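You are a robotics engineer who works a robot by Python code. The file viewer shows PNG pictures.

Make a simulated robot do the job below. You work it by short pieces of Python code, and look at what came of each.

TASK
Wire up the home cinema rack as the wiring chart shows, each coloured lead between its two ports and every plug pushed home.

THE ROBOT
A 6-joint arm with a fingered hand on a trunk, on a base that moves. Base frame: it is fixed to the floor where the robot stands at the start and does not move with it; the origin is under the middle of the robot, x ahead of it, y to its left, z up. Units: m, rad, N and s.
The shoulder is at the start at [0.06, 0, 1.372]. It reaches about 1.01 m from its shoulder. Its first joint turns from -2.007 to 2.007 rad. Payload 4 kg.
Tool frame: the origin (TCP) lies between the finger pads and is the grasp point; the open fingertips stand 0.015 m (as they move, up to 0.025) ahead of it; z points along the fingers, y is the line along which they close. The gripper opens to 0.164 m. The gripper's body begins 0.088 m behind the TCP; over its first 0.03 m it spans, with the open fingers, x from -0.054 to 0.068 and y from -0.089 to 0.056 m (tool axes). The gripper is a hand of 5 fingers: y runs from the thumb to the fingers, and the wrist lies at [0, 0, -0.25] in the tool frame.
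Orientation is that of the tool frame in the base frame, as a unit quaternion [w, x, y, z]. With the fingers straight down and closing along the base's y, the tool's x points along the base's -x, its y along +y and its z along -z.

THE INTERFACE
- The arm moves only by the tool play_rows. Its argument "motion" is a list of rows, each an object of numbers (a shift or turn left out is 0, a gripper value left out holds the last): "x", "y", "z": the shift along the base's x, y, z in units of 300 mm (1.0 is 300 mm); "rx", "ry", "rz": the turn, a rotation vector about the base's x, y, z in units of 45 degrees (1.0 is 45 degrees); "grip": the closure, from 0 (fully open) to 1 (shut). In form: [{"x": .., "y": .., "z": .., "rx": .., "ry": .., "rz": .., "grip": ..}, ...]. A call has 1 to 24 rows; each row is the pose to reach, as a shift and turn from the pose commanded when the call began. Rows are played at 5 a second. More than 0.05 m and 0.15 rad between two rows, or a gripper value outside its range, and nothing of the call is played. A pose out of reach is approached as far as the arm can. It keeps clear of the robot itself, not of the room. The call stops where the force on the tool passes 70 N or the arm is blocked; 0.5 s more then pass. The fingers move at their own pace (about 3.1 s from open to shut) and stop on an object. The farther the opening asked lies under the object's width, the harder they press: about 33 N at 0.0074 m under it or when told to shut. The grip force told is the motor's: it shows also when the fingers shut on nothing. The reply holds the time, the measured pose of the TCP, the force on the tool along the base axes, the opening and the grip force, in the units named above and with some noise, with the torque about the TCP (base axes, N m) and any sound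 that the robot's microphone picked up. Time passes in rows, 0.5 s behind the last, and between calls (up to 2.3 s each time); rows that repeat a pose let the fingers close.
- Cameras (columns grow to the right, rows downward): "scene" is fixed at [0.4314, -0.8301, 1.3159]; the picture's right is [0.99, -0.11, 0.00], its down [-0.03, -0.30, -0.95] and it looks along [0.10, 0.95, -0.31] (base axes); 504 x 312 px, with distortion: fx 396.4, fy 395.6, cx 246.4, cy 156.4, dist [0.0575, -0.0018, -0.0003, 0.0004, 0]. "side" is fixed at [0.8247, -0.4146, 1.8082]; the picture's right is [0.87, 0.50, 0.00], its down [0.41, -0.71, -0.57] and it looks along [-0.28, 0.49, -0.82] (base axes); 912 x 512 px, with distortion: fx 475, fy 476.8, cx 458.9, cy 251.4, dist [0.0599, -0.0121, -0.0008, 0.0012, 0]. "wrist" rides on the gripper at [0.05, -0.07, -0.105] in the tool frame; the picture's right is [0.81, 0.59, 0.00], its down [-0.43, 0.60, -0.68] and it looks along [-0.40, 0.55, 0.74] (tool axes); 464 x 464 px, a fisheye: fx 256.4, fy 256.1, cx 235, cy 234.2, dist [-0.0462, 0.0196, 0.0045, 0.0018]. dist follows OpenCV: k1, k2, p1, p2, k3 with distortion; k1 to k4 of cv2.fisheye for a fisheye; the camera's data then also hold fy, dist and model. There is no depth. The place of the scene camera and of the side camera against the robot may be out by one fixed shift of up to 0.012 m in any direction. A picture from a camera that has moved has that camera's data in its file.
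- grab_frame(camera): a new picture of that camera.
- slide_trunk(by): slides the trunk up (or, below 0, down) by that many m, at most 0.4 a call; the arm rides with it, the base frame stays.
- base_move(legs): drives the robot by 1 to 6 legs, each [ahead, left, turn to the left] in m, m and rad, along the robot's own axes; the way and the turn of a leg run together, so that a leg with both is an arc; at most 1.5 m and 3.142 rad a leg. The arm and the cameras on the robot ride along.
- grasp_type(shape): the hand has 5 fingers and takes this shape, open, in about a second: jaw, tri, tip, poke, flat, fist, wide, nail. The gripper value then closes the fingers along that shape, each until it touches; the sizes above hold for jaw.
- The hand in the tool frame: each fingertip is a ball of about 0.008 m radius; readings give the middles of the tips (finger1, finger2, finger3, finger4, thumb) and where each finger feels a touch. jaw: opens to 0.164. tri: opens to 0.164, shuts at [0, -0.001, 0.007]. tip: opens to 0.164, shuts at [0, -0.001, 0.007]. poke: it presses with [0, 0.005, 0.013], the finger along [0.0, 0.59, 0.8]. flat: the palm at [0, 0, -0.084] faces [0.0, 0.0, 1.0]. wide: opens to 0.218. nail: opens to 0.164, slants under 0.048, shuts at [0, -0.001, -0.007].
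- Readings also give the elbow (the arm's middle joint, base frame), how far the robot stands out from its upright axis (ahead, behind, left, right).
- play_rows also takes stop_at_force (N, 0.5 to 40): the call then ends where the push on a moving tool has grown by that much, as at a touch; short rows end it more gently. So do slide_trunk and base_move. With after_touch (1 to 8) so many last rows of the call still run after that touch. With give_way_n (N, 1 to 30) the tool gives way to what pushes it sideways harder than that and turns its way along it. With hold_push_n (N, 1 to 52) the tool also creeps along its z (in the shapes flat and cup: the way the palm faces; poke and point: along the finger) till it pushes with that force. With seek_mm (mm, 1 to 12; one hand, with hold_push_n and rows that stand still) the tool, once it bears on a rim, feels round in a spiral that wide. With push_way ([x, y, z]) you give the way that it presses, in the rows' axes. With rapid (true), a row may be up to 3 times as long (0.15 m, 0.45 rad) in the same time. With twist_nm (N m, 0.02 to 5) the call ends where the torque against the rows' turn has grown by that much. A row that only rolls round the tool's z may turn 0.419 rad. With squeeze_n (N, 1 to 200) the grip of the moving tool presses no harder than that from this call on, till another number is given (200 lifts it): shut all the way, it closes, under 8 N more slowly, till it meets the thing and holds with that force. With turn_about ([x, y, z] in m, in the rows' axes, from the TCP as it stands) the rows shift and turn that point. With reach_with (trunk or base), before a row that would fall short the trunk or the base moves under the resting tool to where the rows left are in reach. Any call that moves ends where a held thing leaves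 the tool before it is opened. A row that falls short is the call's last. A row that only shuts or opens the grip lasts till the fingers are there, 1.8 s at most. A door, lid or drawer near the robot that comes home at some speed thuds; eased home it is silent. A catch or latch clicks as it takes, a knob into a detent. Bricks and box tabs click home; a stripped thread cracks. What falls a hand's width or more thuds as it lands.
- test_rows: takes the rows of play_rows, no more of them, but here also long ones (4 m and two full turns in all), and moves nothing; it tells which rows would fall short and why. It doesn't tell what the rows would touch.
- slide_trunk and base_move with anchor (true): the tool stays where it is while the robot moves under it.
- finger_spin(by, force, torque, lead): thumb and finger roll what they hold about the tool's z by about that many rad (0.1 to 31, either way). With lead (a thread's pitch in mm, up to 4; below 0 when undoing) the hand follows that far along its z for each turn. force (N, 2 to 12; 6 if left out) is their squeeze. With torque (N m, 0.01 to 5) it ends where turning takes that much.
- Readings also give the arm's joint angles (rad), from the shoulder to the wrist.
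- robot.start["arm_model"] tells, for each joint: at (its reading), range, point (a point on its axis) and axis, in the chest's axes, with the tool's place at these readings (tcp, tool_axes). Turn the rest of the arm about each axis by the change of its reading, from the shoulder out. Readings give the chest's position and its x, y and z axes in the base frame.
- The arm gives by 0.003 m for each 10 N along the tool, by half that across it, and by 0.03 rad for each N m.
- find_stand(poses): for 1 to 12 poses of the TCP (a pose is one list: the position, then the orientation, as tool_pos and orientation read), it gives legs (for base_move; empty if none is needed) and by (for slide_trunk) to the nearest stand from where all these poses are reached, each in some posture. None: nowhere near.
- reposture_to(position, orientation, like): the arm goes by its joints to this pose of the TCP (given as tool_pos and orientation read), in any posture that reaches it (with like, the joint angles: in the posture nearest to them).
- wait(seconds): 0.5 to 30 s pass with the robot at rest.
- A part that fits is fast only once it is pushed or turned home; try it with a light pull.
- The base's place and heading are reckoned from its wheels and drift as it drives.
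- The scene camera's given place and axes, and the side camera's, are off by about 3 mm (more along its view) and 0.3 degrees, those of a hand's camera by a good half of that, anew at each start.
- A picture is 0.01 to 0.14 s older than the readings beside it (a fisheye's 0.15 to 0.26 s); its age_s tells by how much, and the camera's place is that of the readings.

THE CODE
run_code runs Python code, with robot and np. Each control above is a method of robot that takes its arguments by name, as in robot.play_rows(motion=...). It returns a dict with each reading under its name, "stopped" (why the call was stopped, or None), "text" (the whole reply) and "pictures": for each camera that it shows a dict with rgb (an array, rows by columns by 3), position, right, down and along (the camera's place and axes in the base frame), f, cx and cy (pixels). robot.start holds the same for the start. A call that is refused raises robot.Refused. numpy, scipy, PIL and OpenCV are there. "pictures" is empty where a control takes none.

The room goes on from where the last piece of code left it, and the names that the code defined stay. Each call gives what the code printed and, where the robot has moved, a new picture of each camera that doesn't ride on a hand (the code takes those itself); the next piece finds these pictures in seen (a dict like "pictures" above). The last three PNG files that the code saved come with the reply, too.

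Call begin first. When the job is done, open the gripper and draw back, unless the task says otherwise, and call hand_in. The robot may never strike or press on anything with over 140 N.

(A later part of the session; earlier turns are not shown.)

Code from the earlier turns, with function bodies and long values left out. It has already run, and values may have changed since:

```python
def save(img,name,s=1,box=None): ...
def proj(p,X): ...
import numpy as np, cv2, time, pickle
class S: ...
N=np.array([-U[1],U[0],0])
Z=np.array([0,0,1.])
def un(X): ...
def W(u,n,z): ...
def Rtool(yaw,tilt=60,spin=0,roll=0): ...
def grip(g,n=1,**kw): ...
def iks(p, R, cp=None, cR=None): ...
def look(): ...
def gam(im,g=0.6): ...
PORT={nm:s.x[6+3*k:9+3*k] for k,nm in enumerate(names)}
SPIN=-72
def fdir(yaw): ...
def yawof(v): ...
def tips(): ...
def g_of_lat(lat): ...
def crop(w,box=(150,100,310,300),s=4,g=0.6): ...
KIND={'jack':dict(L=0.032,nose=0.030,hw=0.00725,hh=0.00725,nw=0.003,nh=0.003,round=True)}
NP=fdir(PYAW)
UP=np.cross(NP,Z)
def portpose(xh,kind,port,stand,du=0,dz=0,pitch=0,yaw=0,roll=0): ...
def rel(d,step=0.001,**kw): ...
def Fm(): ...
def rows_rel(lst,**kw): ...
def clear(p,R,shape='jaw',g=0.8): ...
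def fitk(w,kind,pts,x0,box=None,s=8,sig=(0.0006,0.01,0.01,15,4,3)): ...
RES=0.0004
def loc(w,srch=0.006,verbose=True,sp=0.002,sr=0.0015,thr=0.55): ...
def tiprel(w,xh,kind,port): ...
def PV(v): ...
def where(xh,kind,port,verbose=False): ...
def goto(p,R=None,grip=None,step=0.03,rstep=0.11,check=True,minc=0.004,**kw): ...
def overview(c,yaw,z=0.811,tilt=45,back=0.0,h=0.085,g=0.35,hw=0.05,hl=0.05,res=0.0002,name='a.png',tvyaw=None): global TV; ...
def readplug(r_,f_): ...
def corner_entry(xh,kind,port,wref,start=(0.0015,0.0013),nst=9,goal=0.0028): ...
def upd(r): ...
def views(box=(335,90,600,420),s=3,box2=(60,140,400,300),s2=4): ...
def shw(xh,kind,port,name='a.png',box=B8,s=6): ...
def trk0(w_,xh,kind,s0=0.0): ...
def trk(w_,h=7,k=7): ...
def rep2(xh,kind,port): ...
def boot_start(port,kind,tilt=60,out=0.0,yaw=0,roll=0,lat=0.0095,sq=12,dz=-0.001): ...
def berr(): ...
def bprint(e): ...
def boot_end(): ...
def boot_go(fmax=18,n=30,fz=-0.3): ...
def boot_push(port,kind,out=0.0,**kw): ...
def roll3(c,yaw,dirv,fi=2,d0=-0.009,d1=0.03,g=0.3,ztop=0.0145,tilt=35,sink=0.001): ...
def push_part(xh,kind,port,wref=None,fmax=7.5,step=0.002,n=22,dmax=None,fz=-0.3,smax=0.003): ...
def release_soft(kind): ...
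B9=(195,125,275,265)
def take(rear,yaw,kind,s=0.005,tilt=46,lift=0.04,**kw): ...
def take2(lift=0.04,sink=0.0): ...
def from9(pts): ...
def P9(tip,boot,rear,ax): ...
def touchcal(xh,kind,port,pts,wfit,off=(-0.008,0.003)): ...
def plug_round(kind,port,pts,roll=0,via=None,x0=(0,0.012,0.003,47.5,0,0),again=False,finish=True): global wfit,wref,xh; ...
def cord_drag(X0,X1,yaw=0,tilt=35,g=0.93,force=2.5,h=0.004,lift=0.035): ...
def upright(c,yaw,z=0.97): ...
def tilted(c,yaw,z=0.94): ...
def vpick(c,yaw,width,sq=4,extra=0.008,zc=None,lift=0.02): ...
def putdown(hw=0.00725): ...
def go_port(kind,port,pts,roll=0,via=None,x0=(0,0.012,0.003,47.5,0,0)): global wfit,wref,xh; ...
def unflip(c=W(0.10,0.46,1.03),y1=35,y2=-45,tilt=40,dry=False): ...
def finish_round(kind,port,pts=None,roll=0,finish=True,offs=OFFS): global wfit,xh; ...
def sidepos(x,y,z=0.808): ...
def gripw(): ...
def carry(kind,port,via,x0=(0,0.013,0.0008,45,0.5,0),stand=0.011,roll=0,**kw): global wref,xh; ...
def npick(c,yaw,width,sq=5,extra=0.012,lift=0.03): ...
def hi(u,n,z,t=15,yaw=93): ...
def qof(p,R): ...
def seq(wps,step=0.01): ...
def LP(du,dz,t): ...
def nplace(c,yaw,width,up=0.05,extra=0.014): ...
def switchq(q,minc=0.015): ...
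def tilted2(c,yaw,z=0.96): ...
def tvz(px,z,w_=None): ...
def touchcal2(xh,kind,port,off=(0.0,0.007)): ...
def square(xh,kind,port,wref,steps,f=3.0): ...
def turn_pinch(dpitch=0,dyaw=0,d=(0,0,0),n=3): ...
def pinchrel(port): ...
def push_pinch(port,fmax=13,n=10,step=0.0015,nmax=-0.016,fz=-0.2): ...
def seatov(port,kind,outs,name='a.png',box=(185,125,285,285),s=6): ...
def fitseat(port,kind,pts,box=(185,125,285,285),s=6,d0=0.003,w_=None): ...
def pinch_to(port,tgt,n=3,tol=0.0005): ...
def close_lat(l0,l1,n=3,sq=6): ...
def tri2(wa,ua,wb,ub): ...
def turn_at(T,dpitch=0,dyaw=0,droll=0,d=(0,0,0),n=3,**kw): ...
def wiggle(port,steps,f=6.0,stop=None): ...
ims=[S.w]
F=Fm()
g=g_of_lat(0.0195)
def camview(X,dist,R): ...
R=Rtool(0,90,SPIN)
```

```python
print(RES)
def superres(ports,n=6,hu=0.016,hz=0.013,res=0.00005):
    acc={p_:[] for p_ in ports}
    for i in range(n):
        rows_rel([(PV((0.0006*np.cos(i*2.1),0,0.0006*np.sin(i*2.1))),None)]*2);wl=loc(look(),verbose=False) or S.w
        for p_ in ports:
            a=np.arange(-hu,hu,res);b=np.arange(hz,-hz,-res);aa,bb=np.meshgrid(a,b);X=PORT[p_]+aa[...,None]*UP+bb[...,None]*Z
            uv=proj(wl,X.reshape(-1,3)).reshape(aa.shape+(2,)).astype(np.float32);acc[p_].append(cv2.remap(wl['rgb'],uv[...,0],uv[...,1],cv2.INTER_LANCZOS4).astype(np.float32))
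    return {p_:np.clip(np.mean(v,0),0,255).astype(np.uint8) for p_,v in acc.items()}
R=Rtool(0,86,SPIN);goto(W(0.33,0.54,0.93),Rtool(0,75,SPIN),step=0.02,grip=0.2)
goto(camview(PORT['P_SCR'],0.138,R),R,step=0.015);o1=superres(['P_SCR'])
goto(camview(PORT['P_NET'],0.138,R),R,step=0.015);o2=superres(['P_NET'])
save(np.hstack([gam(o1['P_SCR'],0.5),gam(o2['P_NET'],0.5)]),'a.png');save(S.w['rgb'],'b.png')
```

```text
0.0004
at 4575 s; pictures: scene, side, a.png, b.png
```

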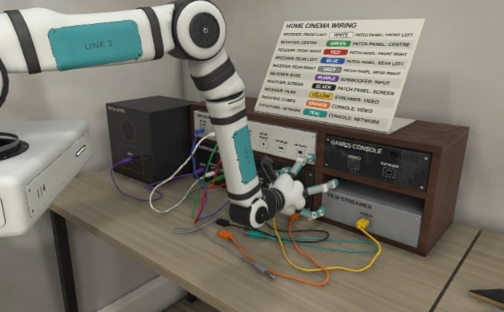

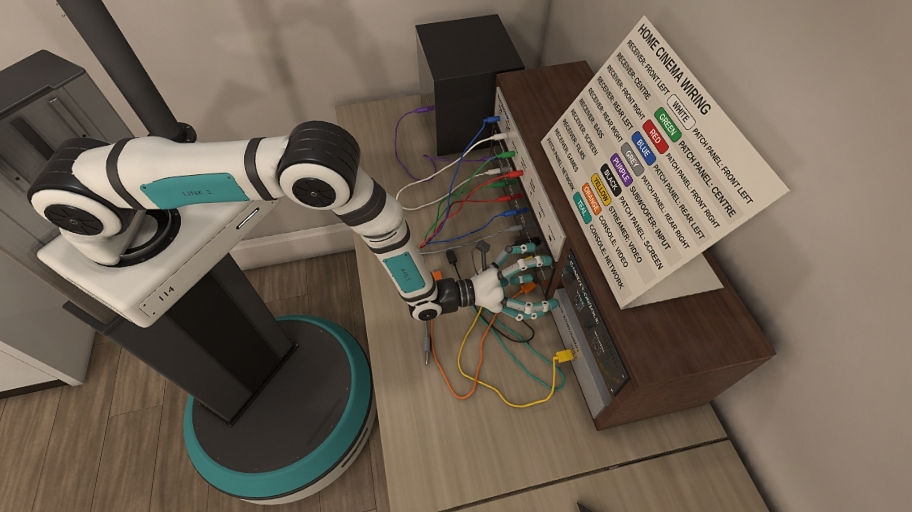

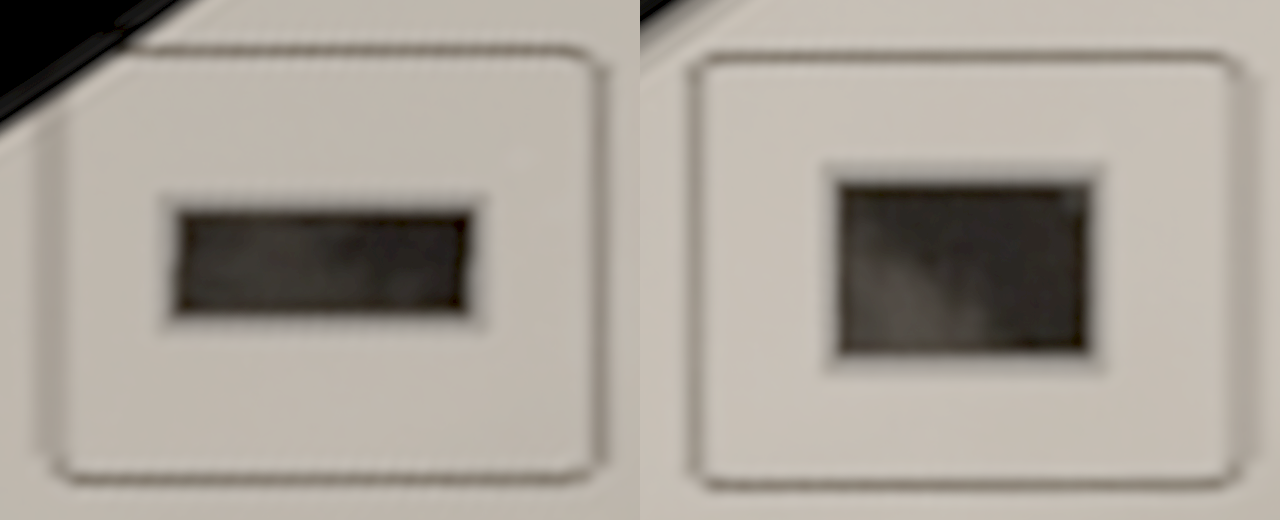

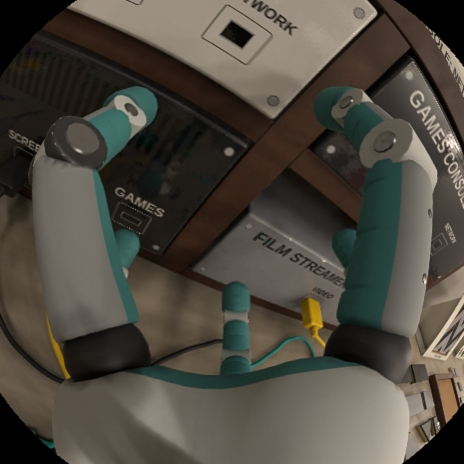

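```python
goto(W(0.37,0.55,0.93),Rtool(0,70,SPIN),step=0.02)
w=overview(W(0.335,0.57,0),15,z=0.810,tilt=50,h=0.10,hw=0.1,hl=0.08,tvyaw=0);views(box=(400,200,600,420),s=4)
```

```text
at 4580 s; pictures: scene, side, a.png, b.png, c.png
```

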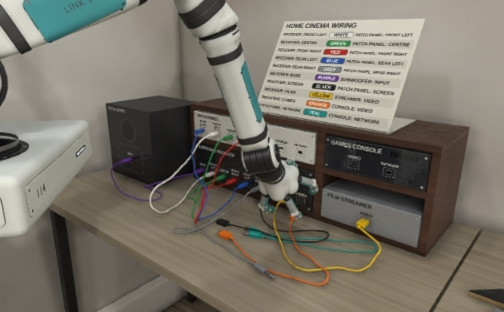

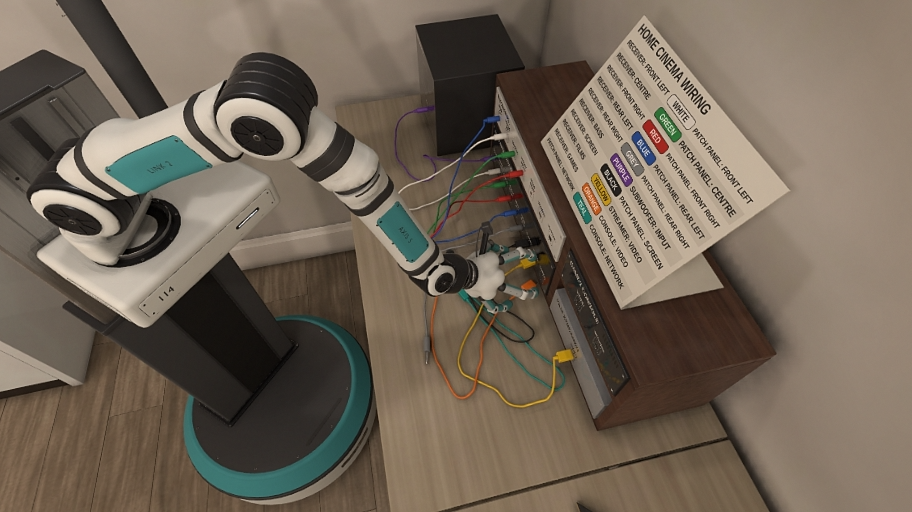

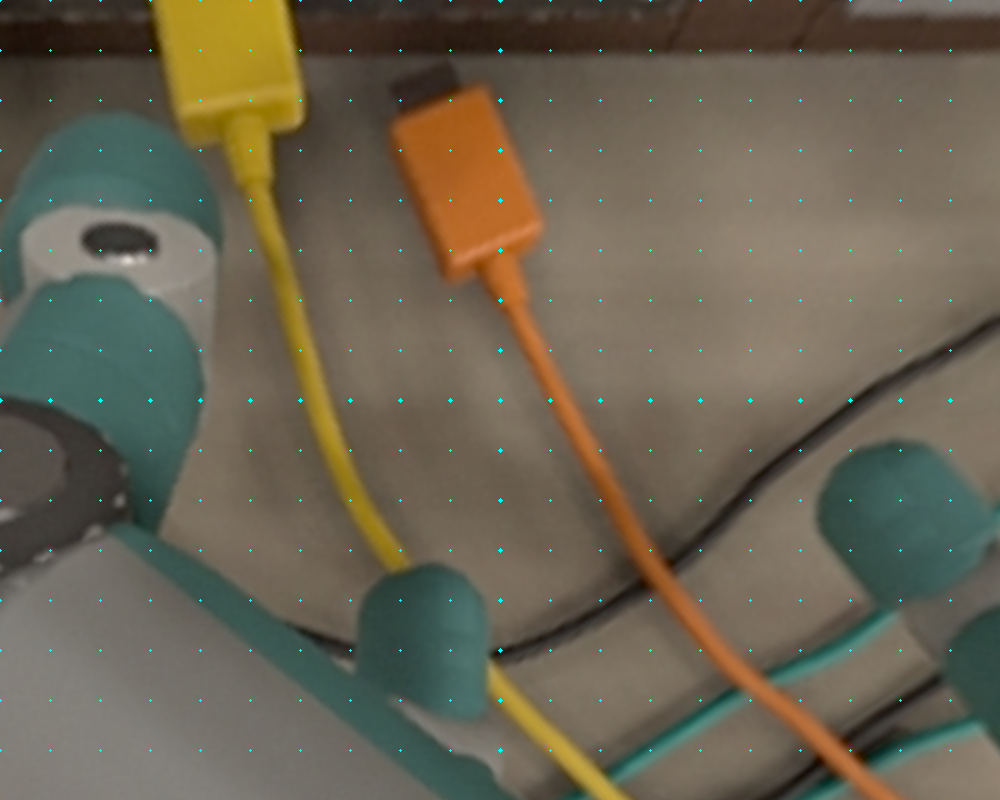

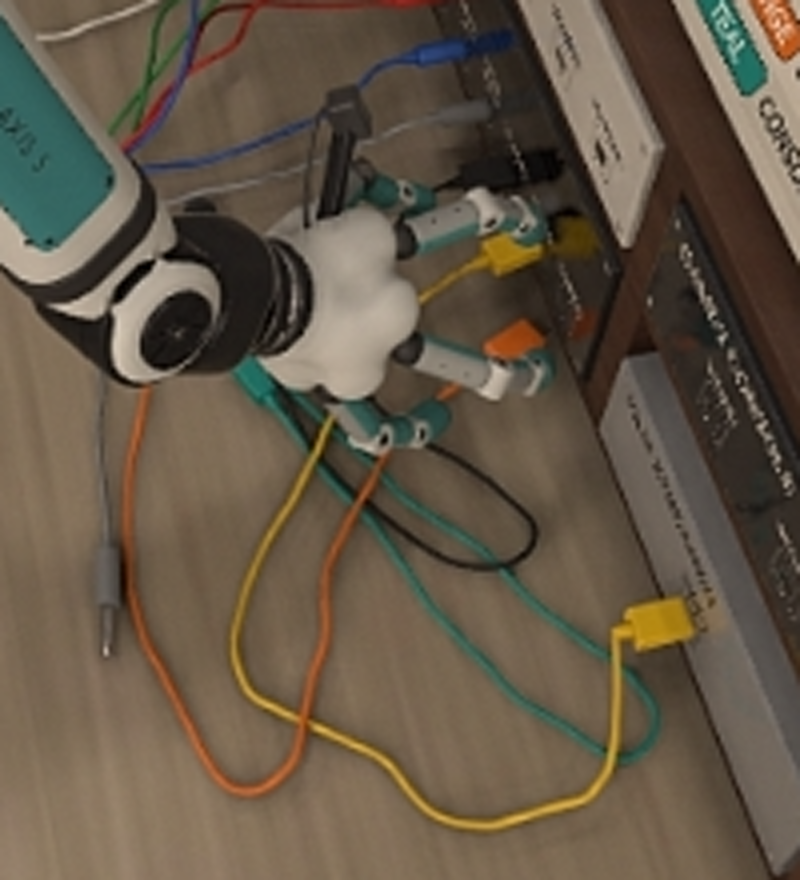

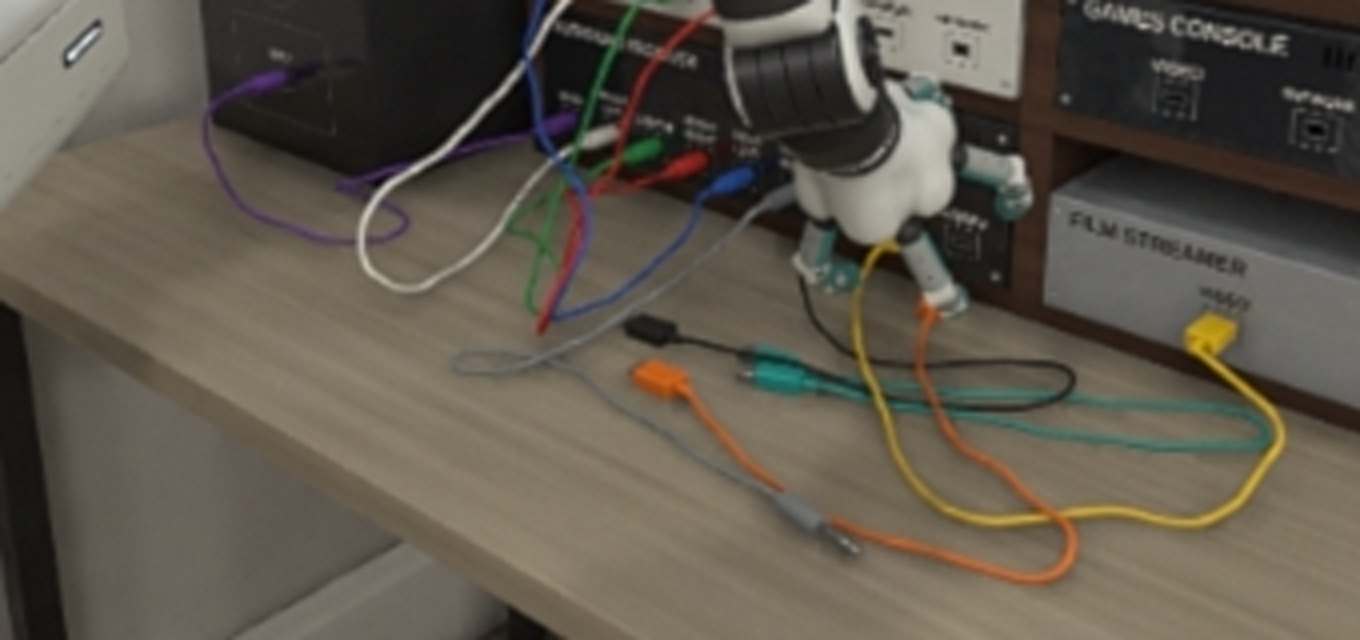

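```python
rear=tvz((497,238),0.812);fr=tvz((442,108),0.812);yaw=yawof(fr-rear);print(un(rear),yaw)
X0=rear+fdir(yaw)*0.011;cord_drag(X0,X0-fdir(yaw)*0.036,yaw=yaw,tilt=48,g=0.93,force=2.5,h=0.011)
w=overview(rear-fdir(yaw)*0.02,yaw,z=0.812,tilt=48,h=0.085,hw=0.06,hl=0.06,res=0.00015,name='b.png')
```

```text
[0.3341 0.6015 0.812 ] 22.932100437589657
touch [ 1.  -1.2  0.9] [-0.3  0.2  1.9]
[-0.8 -0.1  0.2]
at 4597 s; pictures: scene, side, a.png, b.png
```

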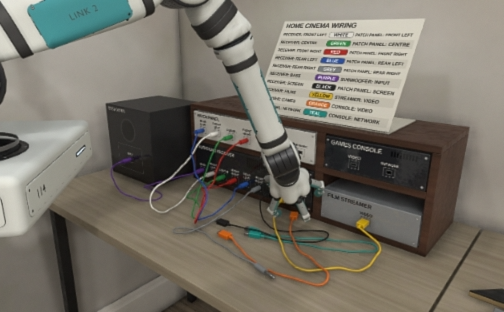

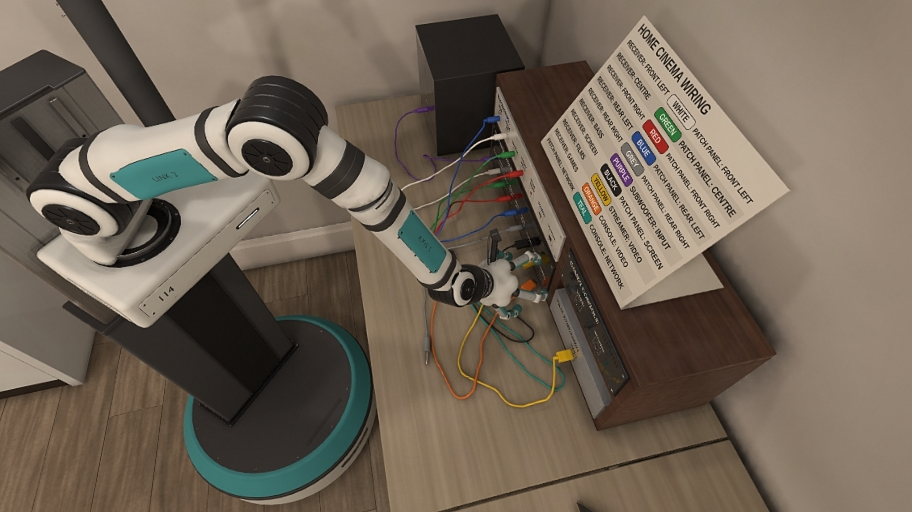

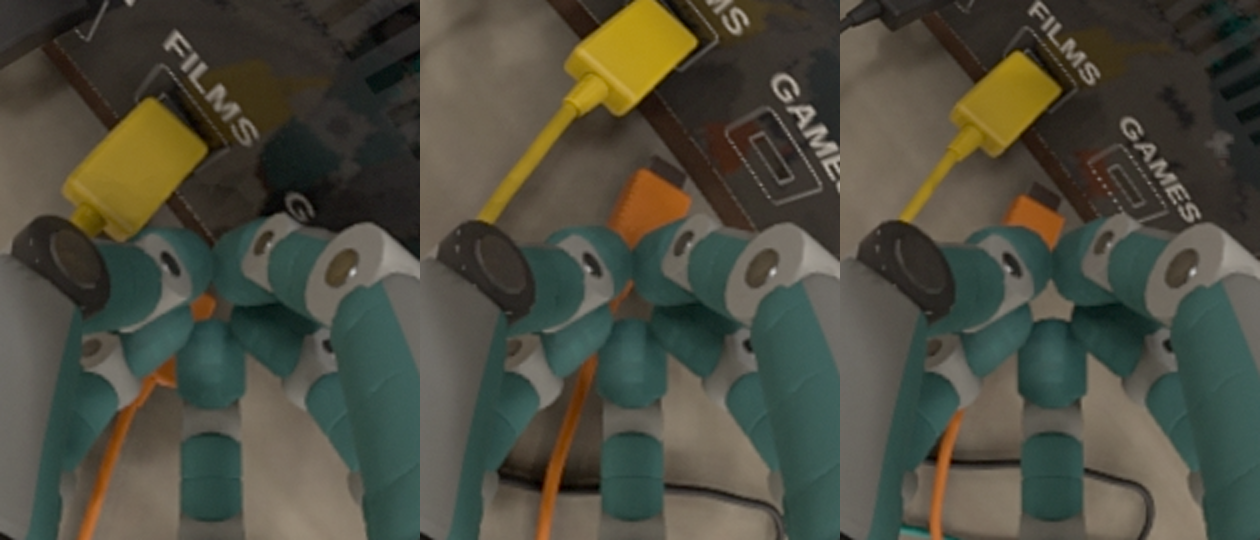

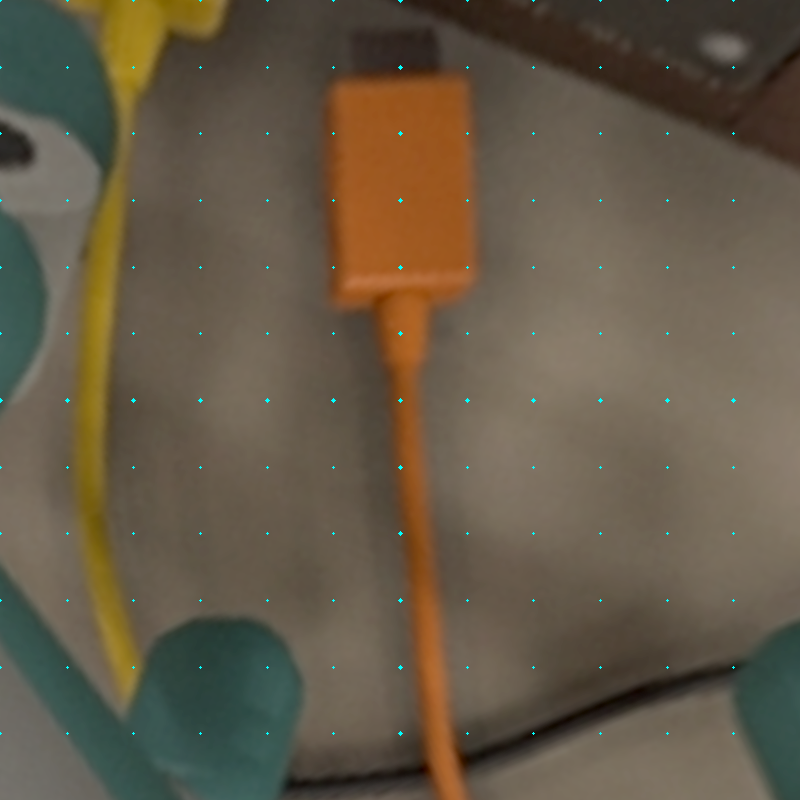

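```python
X0=tvz((405,430),0.8045);X1=tvz((432,680),0.8045);print(un(X0),un(X1))
cord_drag(X0,X1,yaw=yaw+3,tilt=42,g=0.90,force=3,h=0.002)
w=overview(rear-fdir(yaw)*0.03,yaw,z=0.812,tilt=46,h=0.085,hw=0.06,hl=0.06,res=0.00015,name='b.png')
```

```text
[0.3453 0.5813 0.8045] [0.3643 0.5471 0.8045]
touch [-1.5  0.9 -2.4] [-0.3  0.   1.3]
[-1.   1.   3.7]
at 4615 s; pictures: scene, side, a.png, b.png
```

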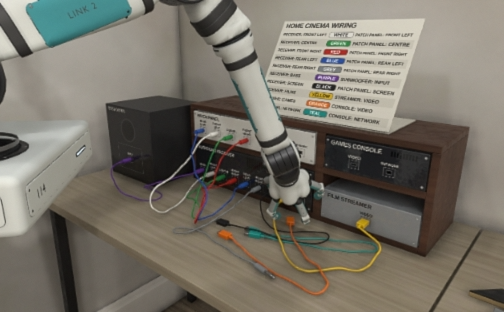

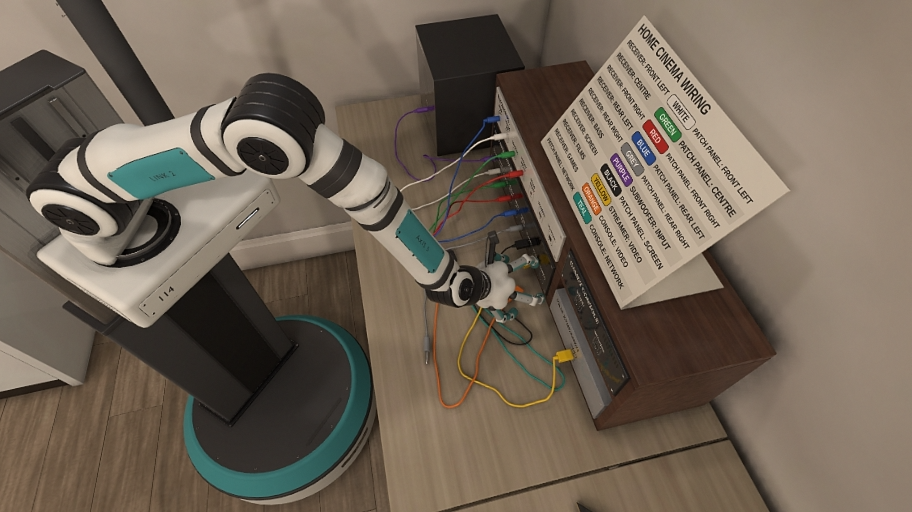

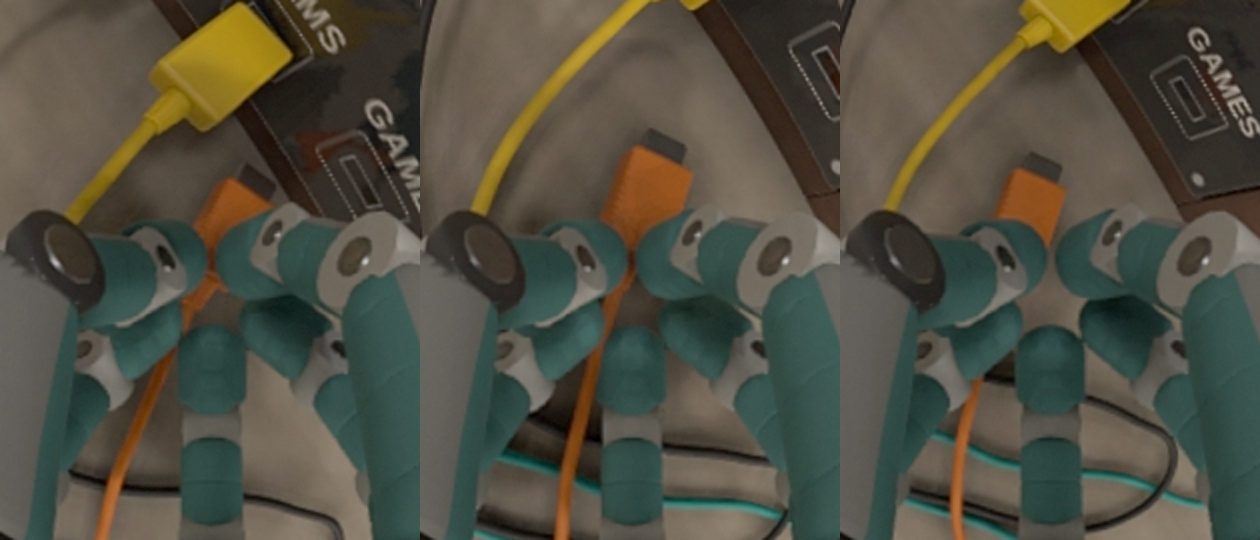

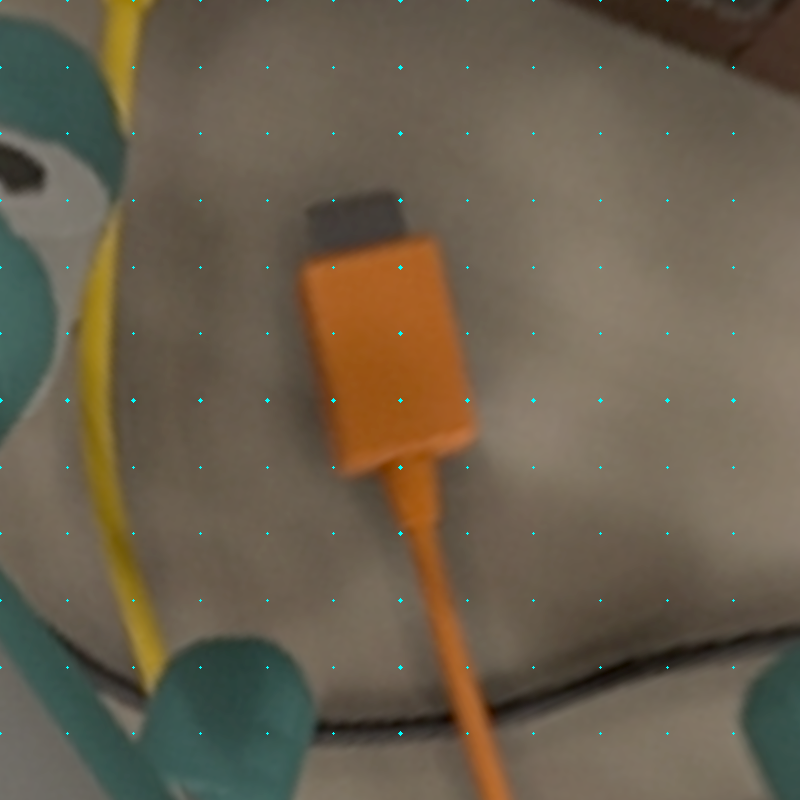

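```python
rear,yaw=readplug((410,447),(372,250))
ok=take(rear,yaw,'hdmi',s=0.0008,lift=0.03);print(ok,gripw())
```

```text
rear [0.3499 0.568  0.812 ] yaw 33.8 len 30.1
clr 0.0188 margin 0.41
touch err [-2.2  1.7 -0.2] False
 t 4628.3 tips [[0, -27, 7], [26, -8, 7], [17, 23, 8], [-17, 24, 8], [-26, -9, 7]] op 0.0374 gf 0.1 touch [None, None, [10, 24, 8], [-12, 25, 8], None]
[0.2 0.3 1.3]
 t 4635.0 tips [[-2, -12, 3], [9, -2, 3], [15, 13, 4], [-17, 12, 5], [-13, -4, 4]] op 0.0215 gf 5.6 touch [None, None, [11, 13, 5], [-10, 13, 6], None]
[ 0.1 -0.6 -0.2]
 t 4643.5 tips [[-1, -9, 4], [9, -1, 2], [16, 13, 5], [-15, 11, 5], [-11, -3, 3]] op 0.0211 gf 9.3 touch [None, None, [11, 11, 6], [-10, 11, 6], None]
True 0.03149825391986038
at 4644 s; pictures: scene, side, a.png
```

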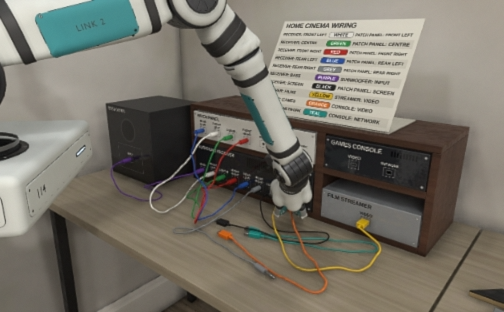

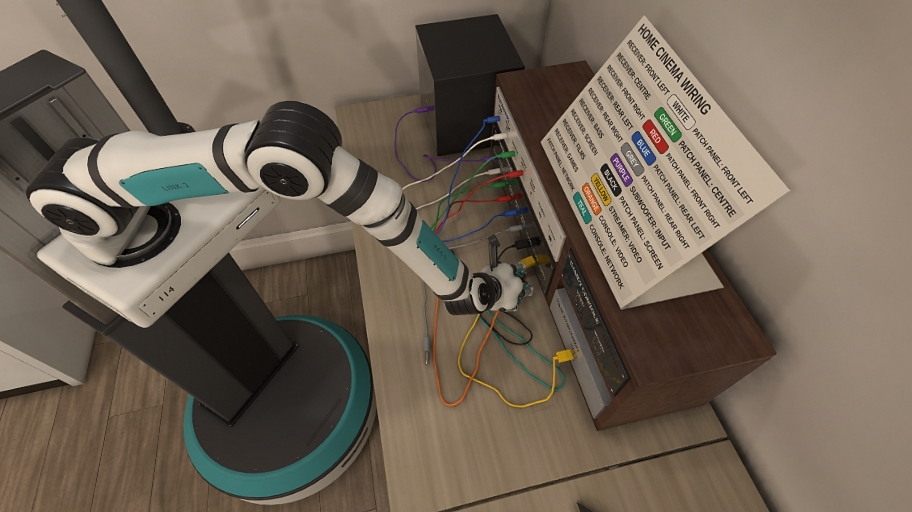

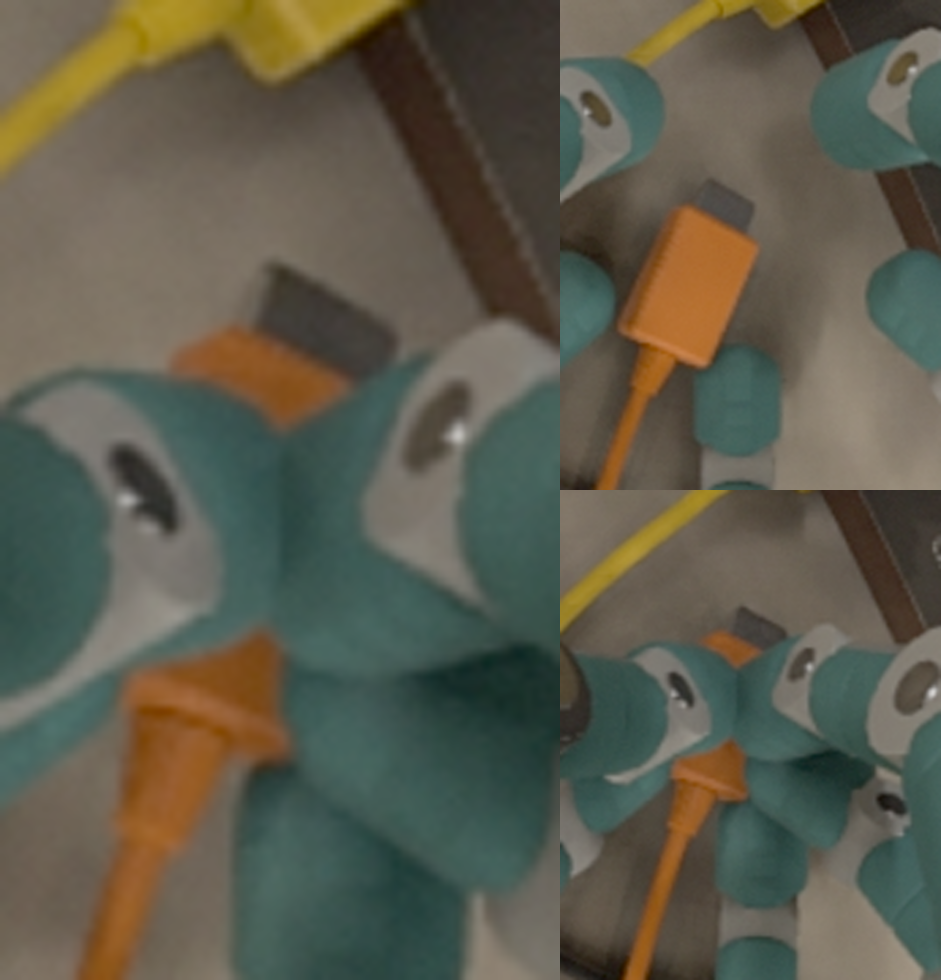

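```python
KIND['hdmi'].update(L=0.0307,hw=0.0100)
wfit=S.w
pts=dict(nTL=(277,260),nTR=(401,337),bTL=(235,324),bBL=(168,358,0.8),sh=(335,378),rtop=(205,703),rbot=(245,757,0.8),boot=(147,846,0.8))
xh=fitk(wfit,'hdmi',pts,x0=[0,0.012,0.004,47,0,0],box=B9,s=7);print(xh)
goto(S.p+Z*0.008-N*0.005,step=0.005)
p,R=portpose(xh,'hdmi','R_GAME',0.02,dz=0.007);goto(p,R,step=0.008,rstep=0.06)
x2=touchcal2(xh,'hdmi','R_GAME');xh0=xh.copy()
if x2 is not None and np.linalg.norm(x2[:3]-xh[:3])<0.004:
    xh=x2;p,R=portpose(xh,'hdmi','R_GAME',0.006,pitch=3,yaw=-4);goto(p,R,step=0.003,rstep=0.03);wref=look()
    ok=corner_entry(xh,'hdmi','R_GAME',wref,nst=6,start=(0.001,0.001));print(ok)
shw(xh,'hdmi','R_GAME','b.png',box=B9,s=7)
```

```text
fit [-0.3 12.3  4.8] [53.5  4.3  2.4] sd [0.4 0.8 1.1 1.1 0.6 1.6] res [-0.   0.8  0.2 -0.4 -0.4 -0.5  0.7 -0.2 -0.2 -0.8 -1.1  1.1 -1.7 -0.5  0.   0.1  0.4  1.1  0.8]
[-0.0003  0.0123  0.0048 53.541   4.3437  2.4424]
servo 1 [ 0.9 -5.9  6.7]
touch [ 0.6 -2.2  6.3] [ 0.2 -0.7 -0.3] True
cal [ 0.9 13.8  8.5]
at 4658 s; pictures: scene, side, b.png
```

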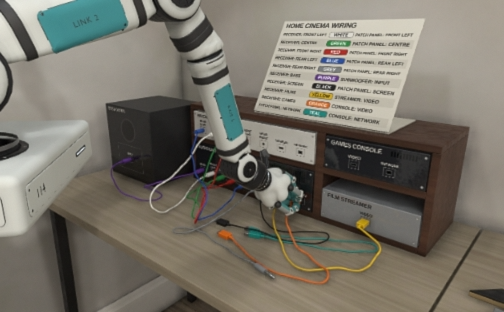

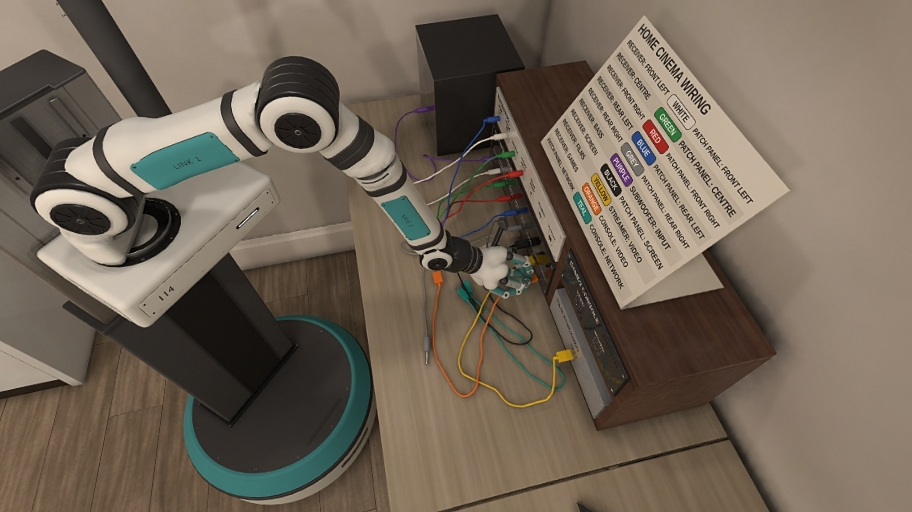

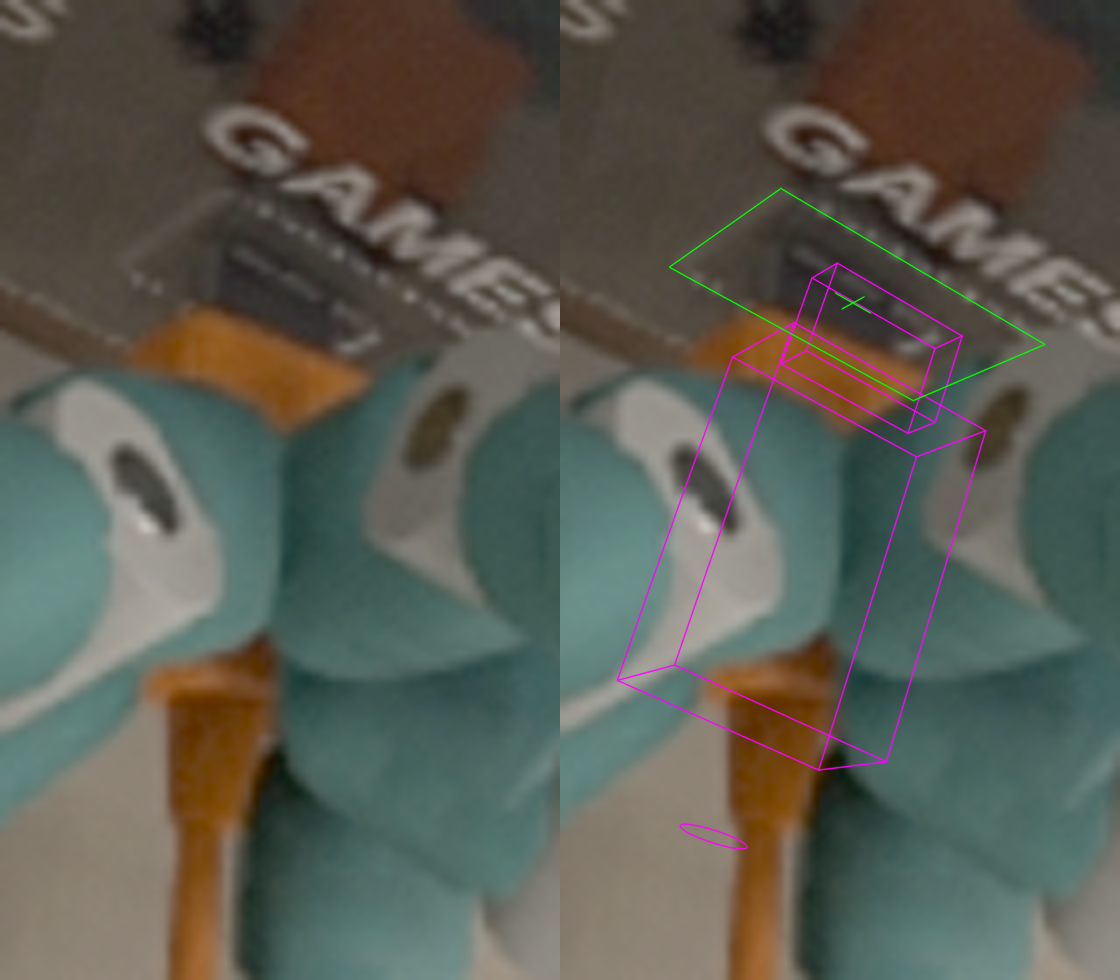

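```python
wfit=S.wl
pts=dict(bTL=(208,304),bTR=(374,378),bBL=(126,357,0.8),rtop=(200,680,0.8),boot=(200,823,0.6))
x1=fitk(wfit,'hdmi',pts,x0=[0,0.012,0.007,53,8,0],box=B9,s=7,sig=(0.002,0.004,0.004,8,10,3));print(x1)
print(np.round(tiprel(wfit,x1,'hdmi','R_GAME')*1000,1))
shw(x1,'hdmi','R_GAME','b.png',box=B9,s=7);tips()
```

```text
fit [ 1.6 11.6  7.7] [57.1 15.1  9.2] sd [0.6 0.9 1.3 1.6 0.8 1.6] res [-2.5  0.5  2.   1.8 -0.3 -2.4  0.6  0.7 -0.5  0.8 -0.1  0.2  0.5  0.7  3.1]
[ 0.0016  0.0116  0.0077 57.0564 15.0911  9.197 ]
[-4.6 -0.3  2.6]
 t 4657.9 tips [[-1, -9, 4], [8, 0, 2], [16, 11, 6], [-15, 10, 4], [-11, -3, 3]] op 0.021 gf 9.0 touch [None, None, [11, 11, 11], [-10, 11, 10], None]
at 4658 s; pictures: b.png
```

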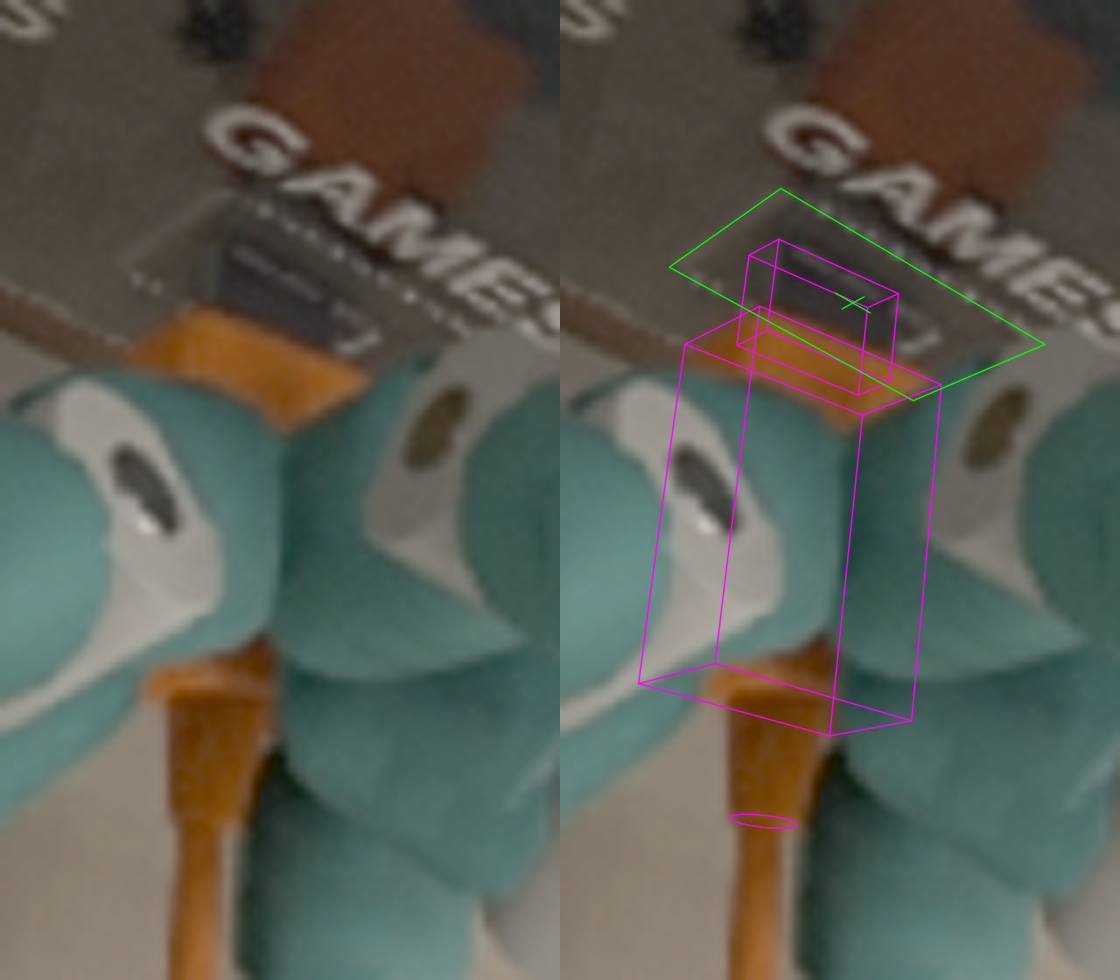

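```python
w0=look();tips()
goto(S.p+PV((0.012,-0.035,-0.012)),Rtool(5,54,SPIN),step=0.012,rstep=0.06);w1=look();tips()
putdown(0.010)
save(np.hstack([crop(x_,B9,5,0.5) for x_ in (w0,w1)]),'b.png')
w=overview(W(0.348,0.575,0),15,z=0.812,tilt=48,h=0.085,hw=0.07,hl=0.07,res=0.00015)
```

```text
t 4660.6 tips [[-1, -9, 4], [8, 0, 2], [16, 11, 6], [-15, 10, 4], [-11, -3, 3]] op 0.021 gf 8.7 touch [None, None, [10, 11, 12], [-11, 10, 11], None]
 t 4662.9 tips [[-1, -9, 4], [8, 0, 2], [16, 11, 6], [-15, 10, 4], [-11, -3, 3]] op 0.021 gf 9.2 touch [None, None, [11, 10, 12], [-9, 10, 11], None]
at 4673 s; pictures: scene, side, b.png, a.png
```

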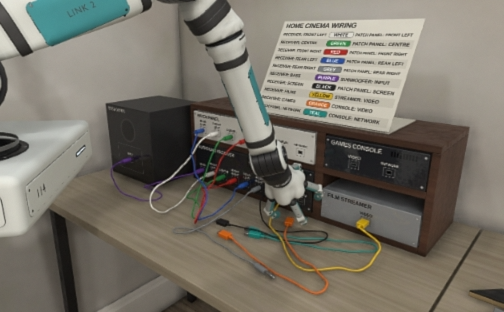

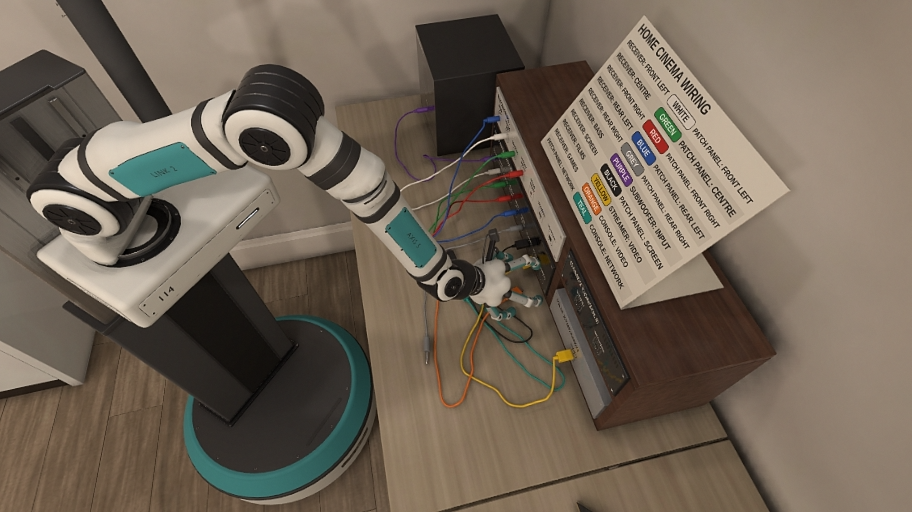

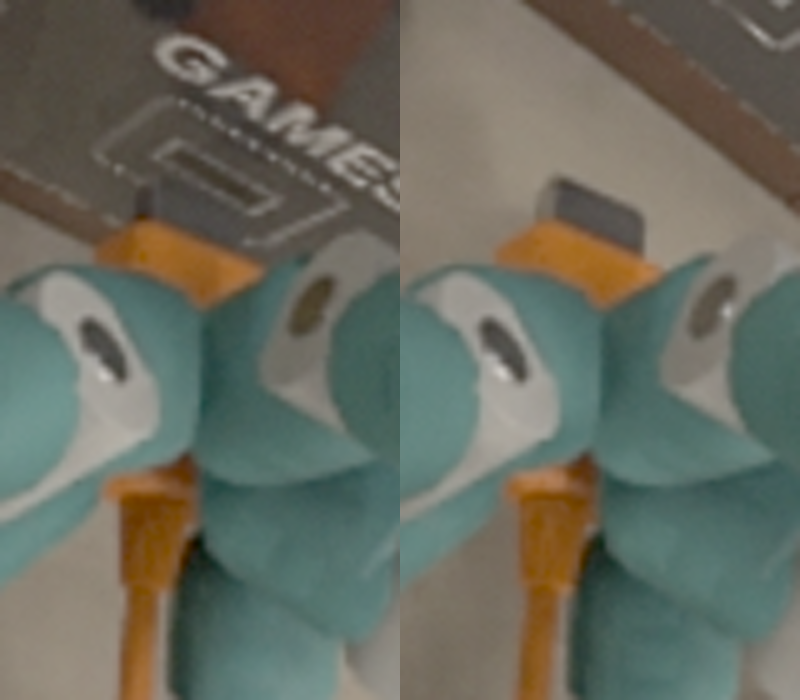

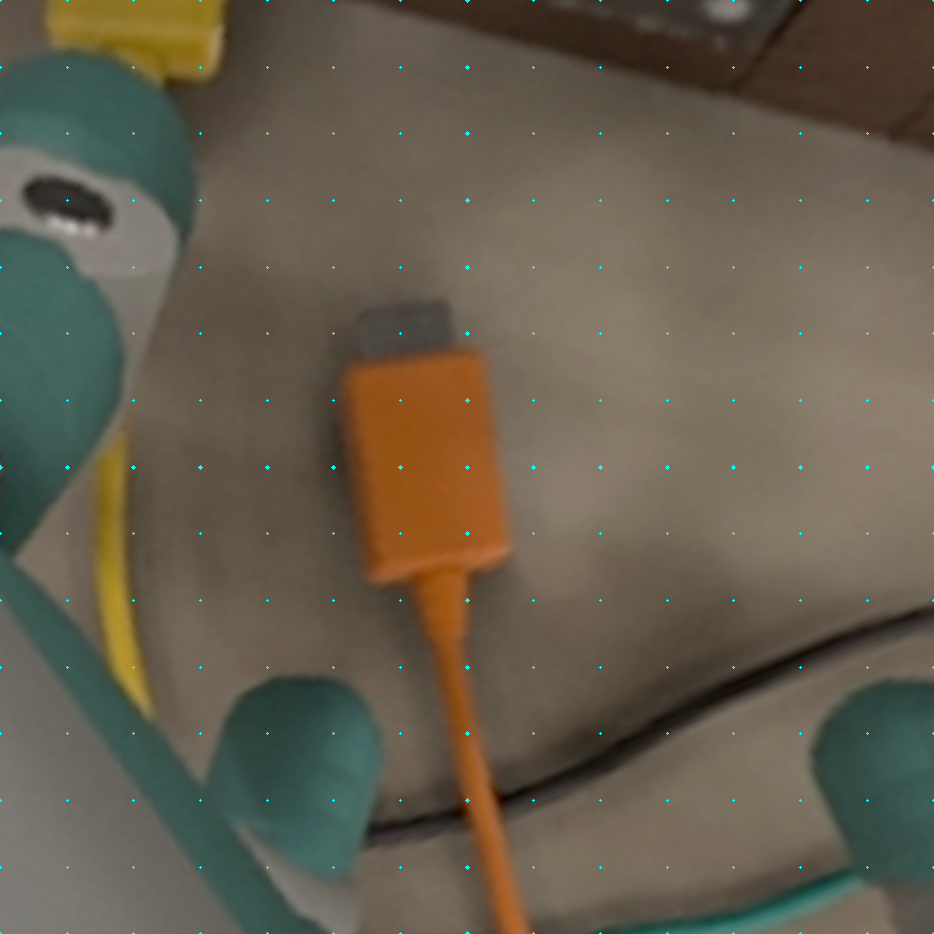

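```python
rear,yaw=readplug((441,560),(417,357))
ok=take(rear,yaw,'hdmi',s=0.0025,lift=0.036);print(ok,gripw())
x0=np.array([0,0.013,0.004,48,0,0]);p,R=portpose(x0,'hdmi','R_GAME',0.025,dz=0.0);goto(p,R,step=0.008,rstep=0.06)
upd(robot.wait(seconds=3));where(x0,'hdmi','R_GAME');wfit=S.wl;tips();shw(x0,'hdmi','R_GAME','b.png',box=B9,s=7)
```

```text
rear [0.3479 0.5605 0.812 ] yaw 21.7 len 30.7
clr 0.0265 margin 0.6
touch err [ 1.1  0.3 -0.5] True
 t 4686.5 tips [[0, -27, 7], [26, -9, 8], [16, 22, 7], [-17, 22, 6], [-27, -9, 7]] op 0.0396 gf 0.0 touch None
[ 0.4 -0.1  0.1]
 t 4690.0 tips [[0, -17, 6], [16, -5, 6], [9, 11, 4], [-9, 12, 6], [-15, -5, 7]] op 0.0164 gf 0.0 touch [None, None, [4, 13, 13], None, None]
[-0.4 -0.6  2.7]
 t 4694.2 tips [[0, -10, 8], [8, -3, 8], [5, 7, 11], [-6, 8, 10], [-8, -3, 8]] op 0.0 gf 9.3 touch None
True 0.011048076755707304
 t 4699.7 tips [[0, -10, 8], [8, -3, 8], [5, 7, 11], [-5, 8, 9], [-8, -3, 8]] op 0.0 gf 8.7 touch None
at 4700 s; pictures: scene, side, a.png, b.png
```

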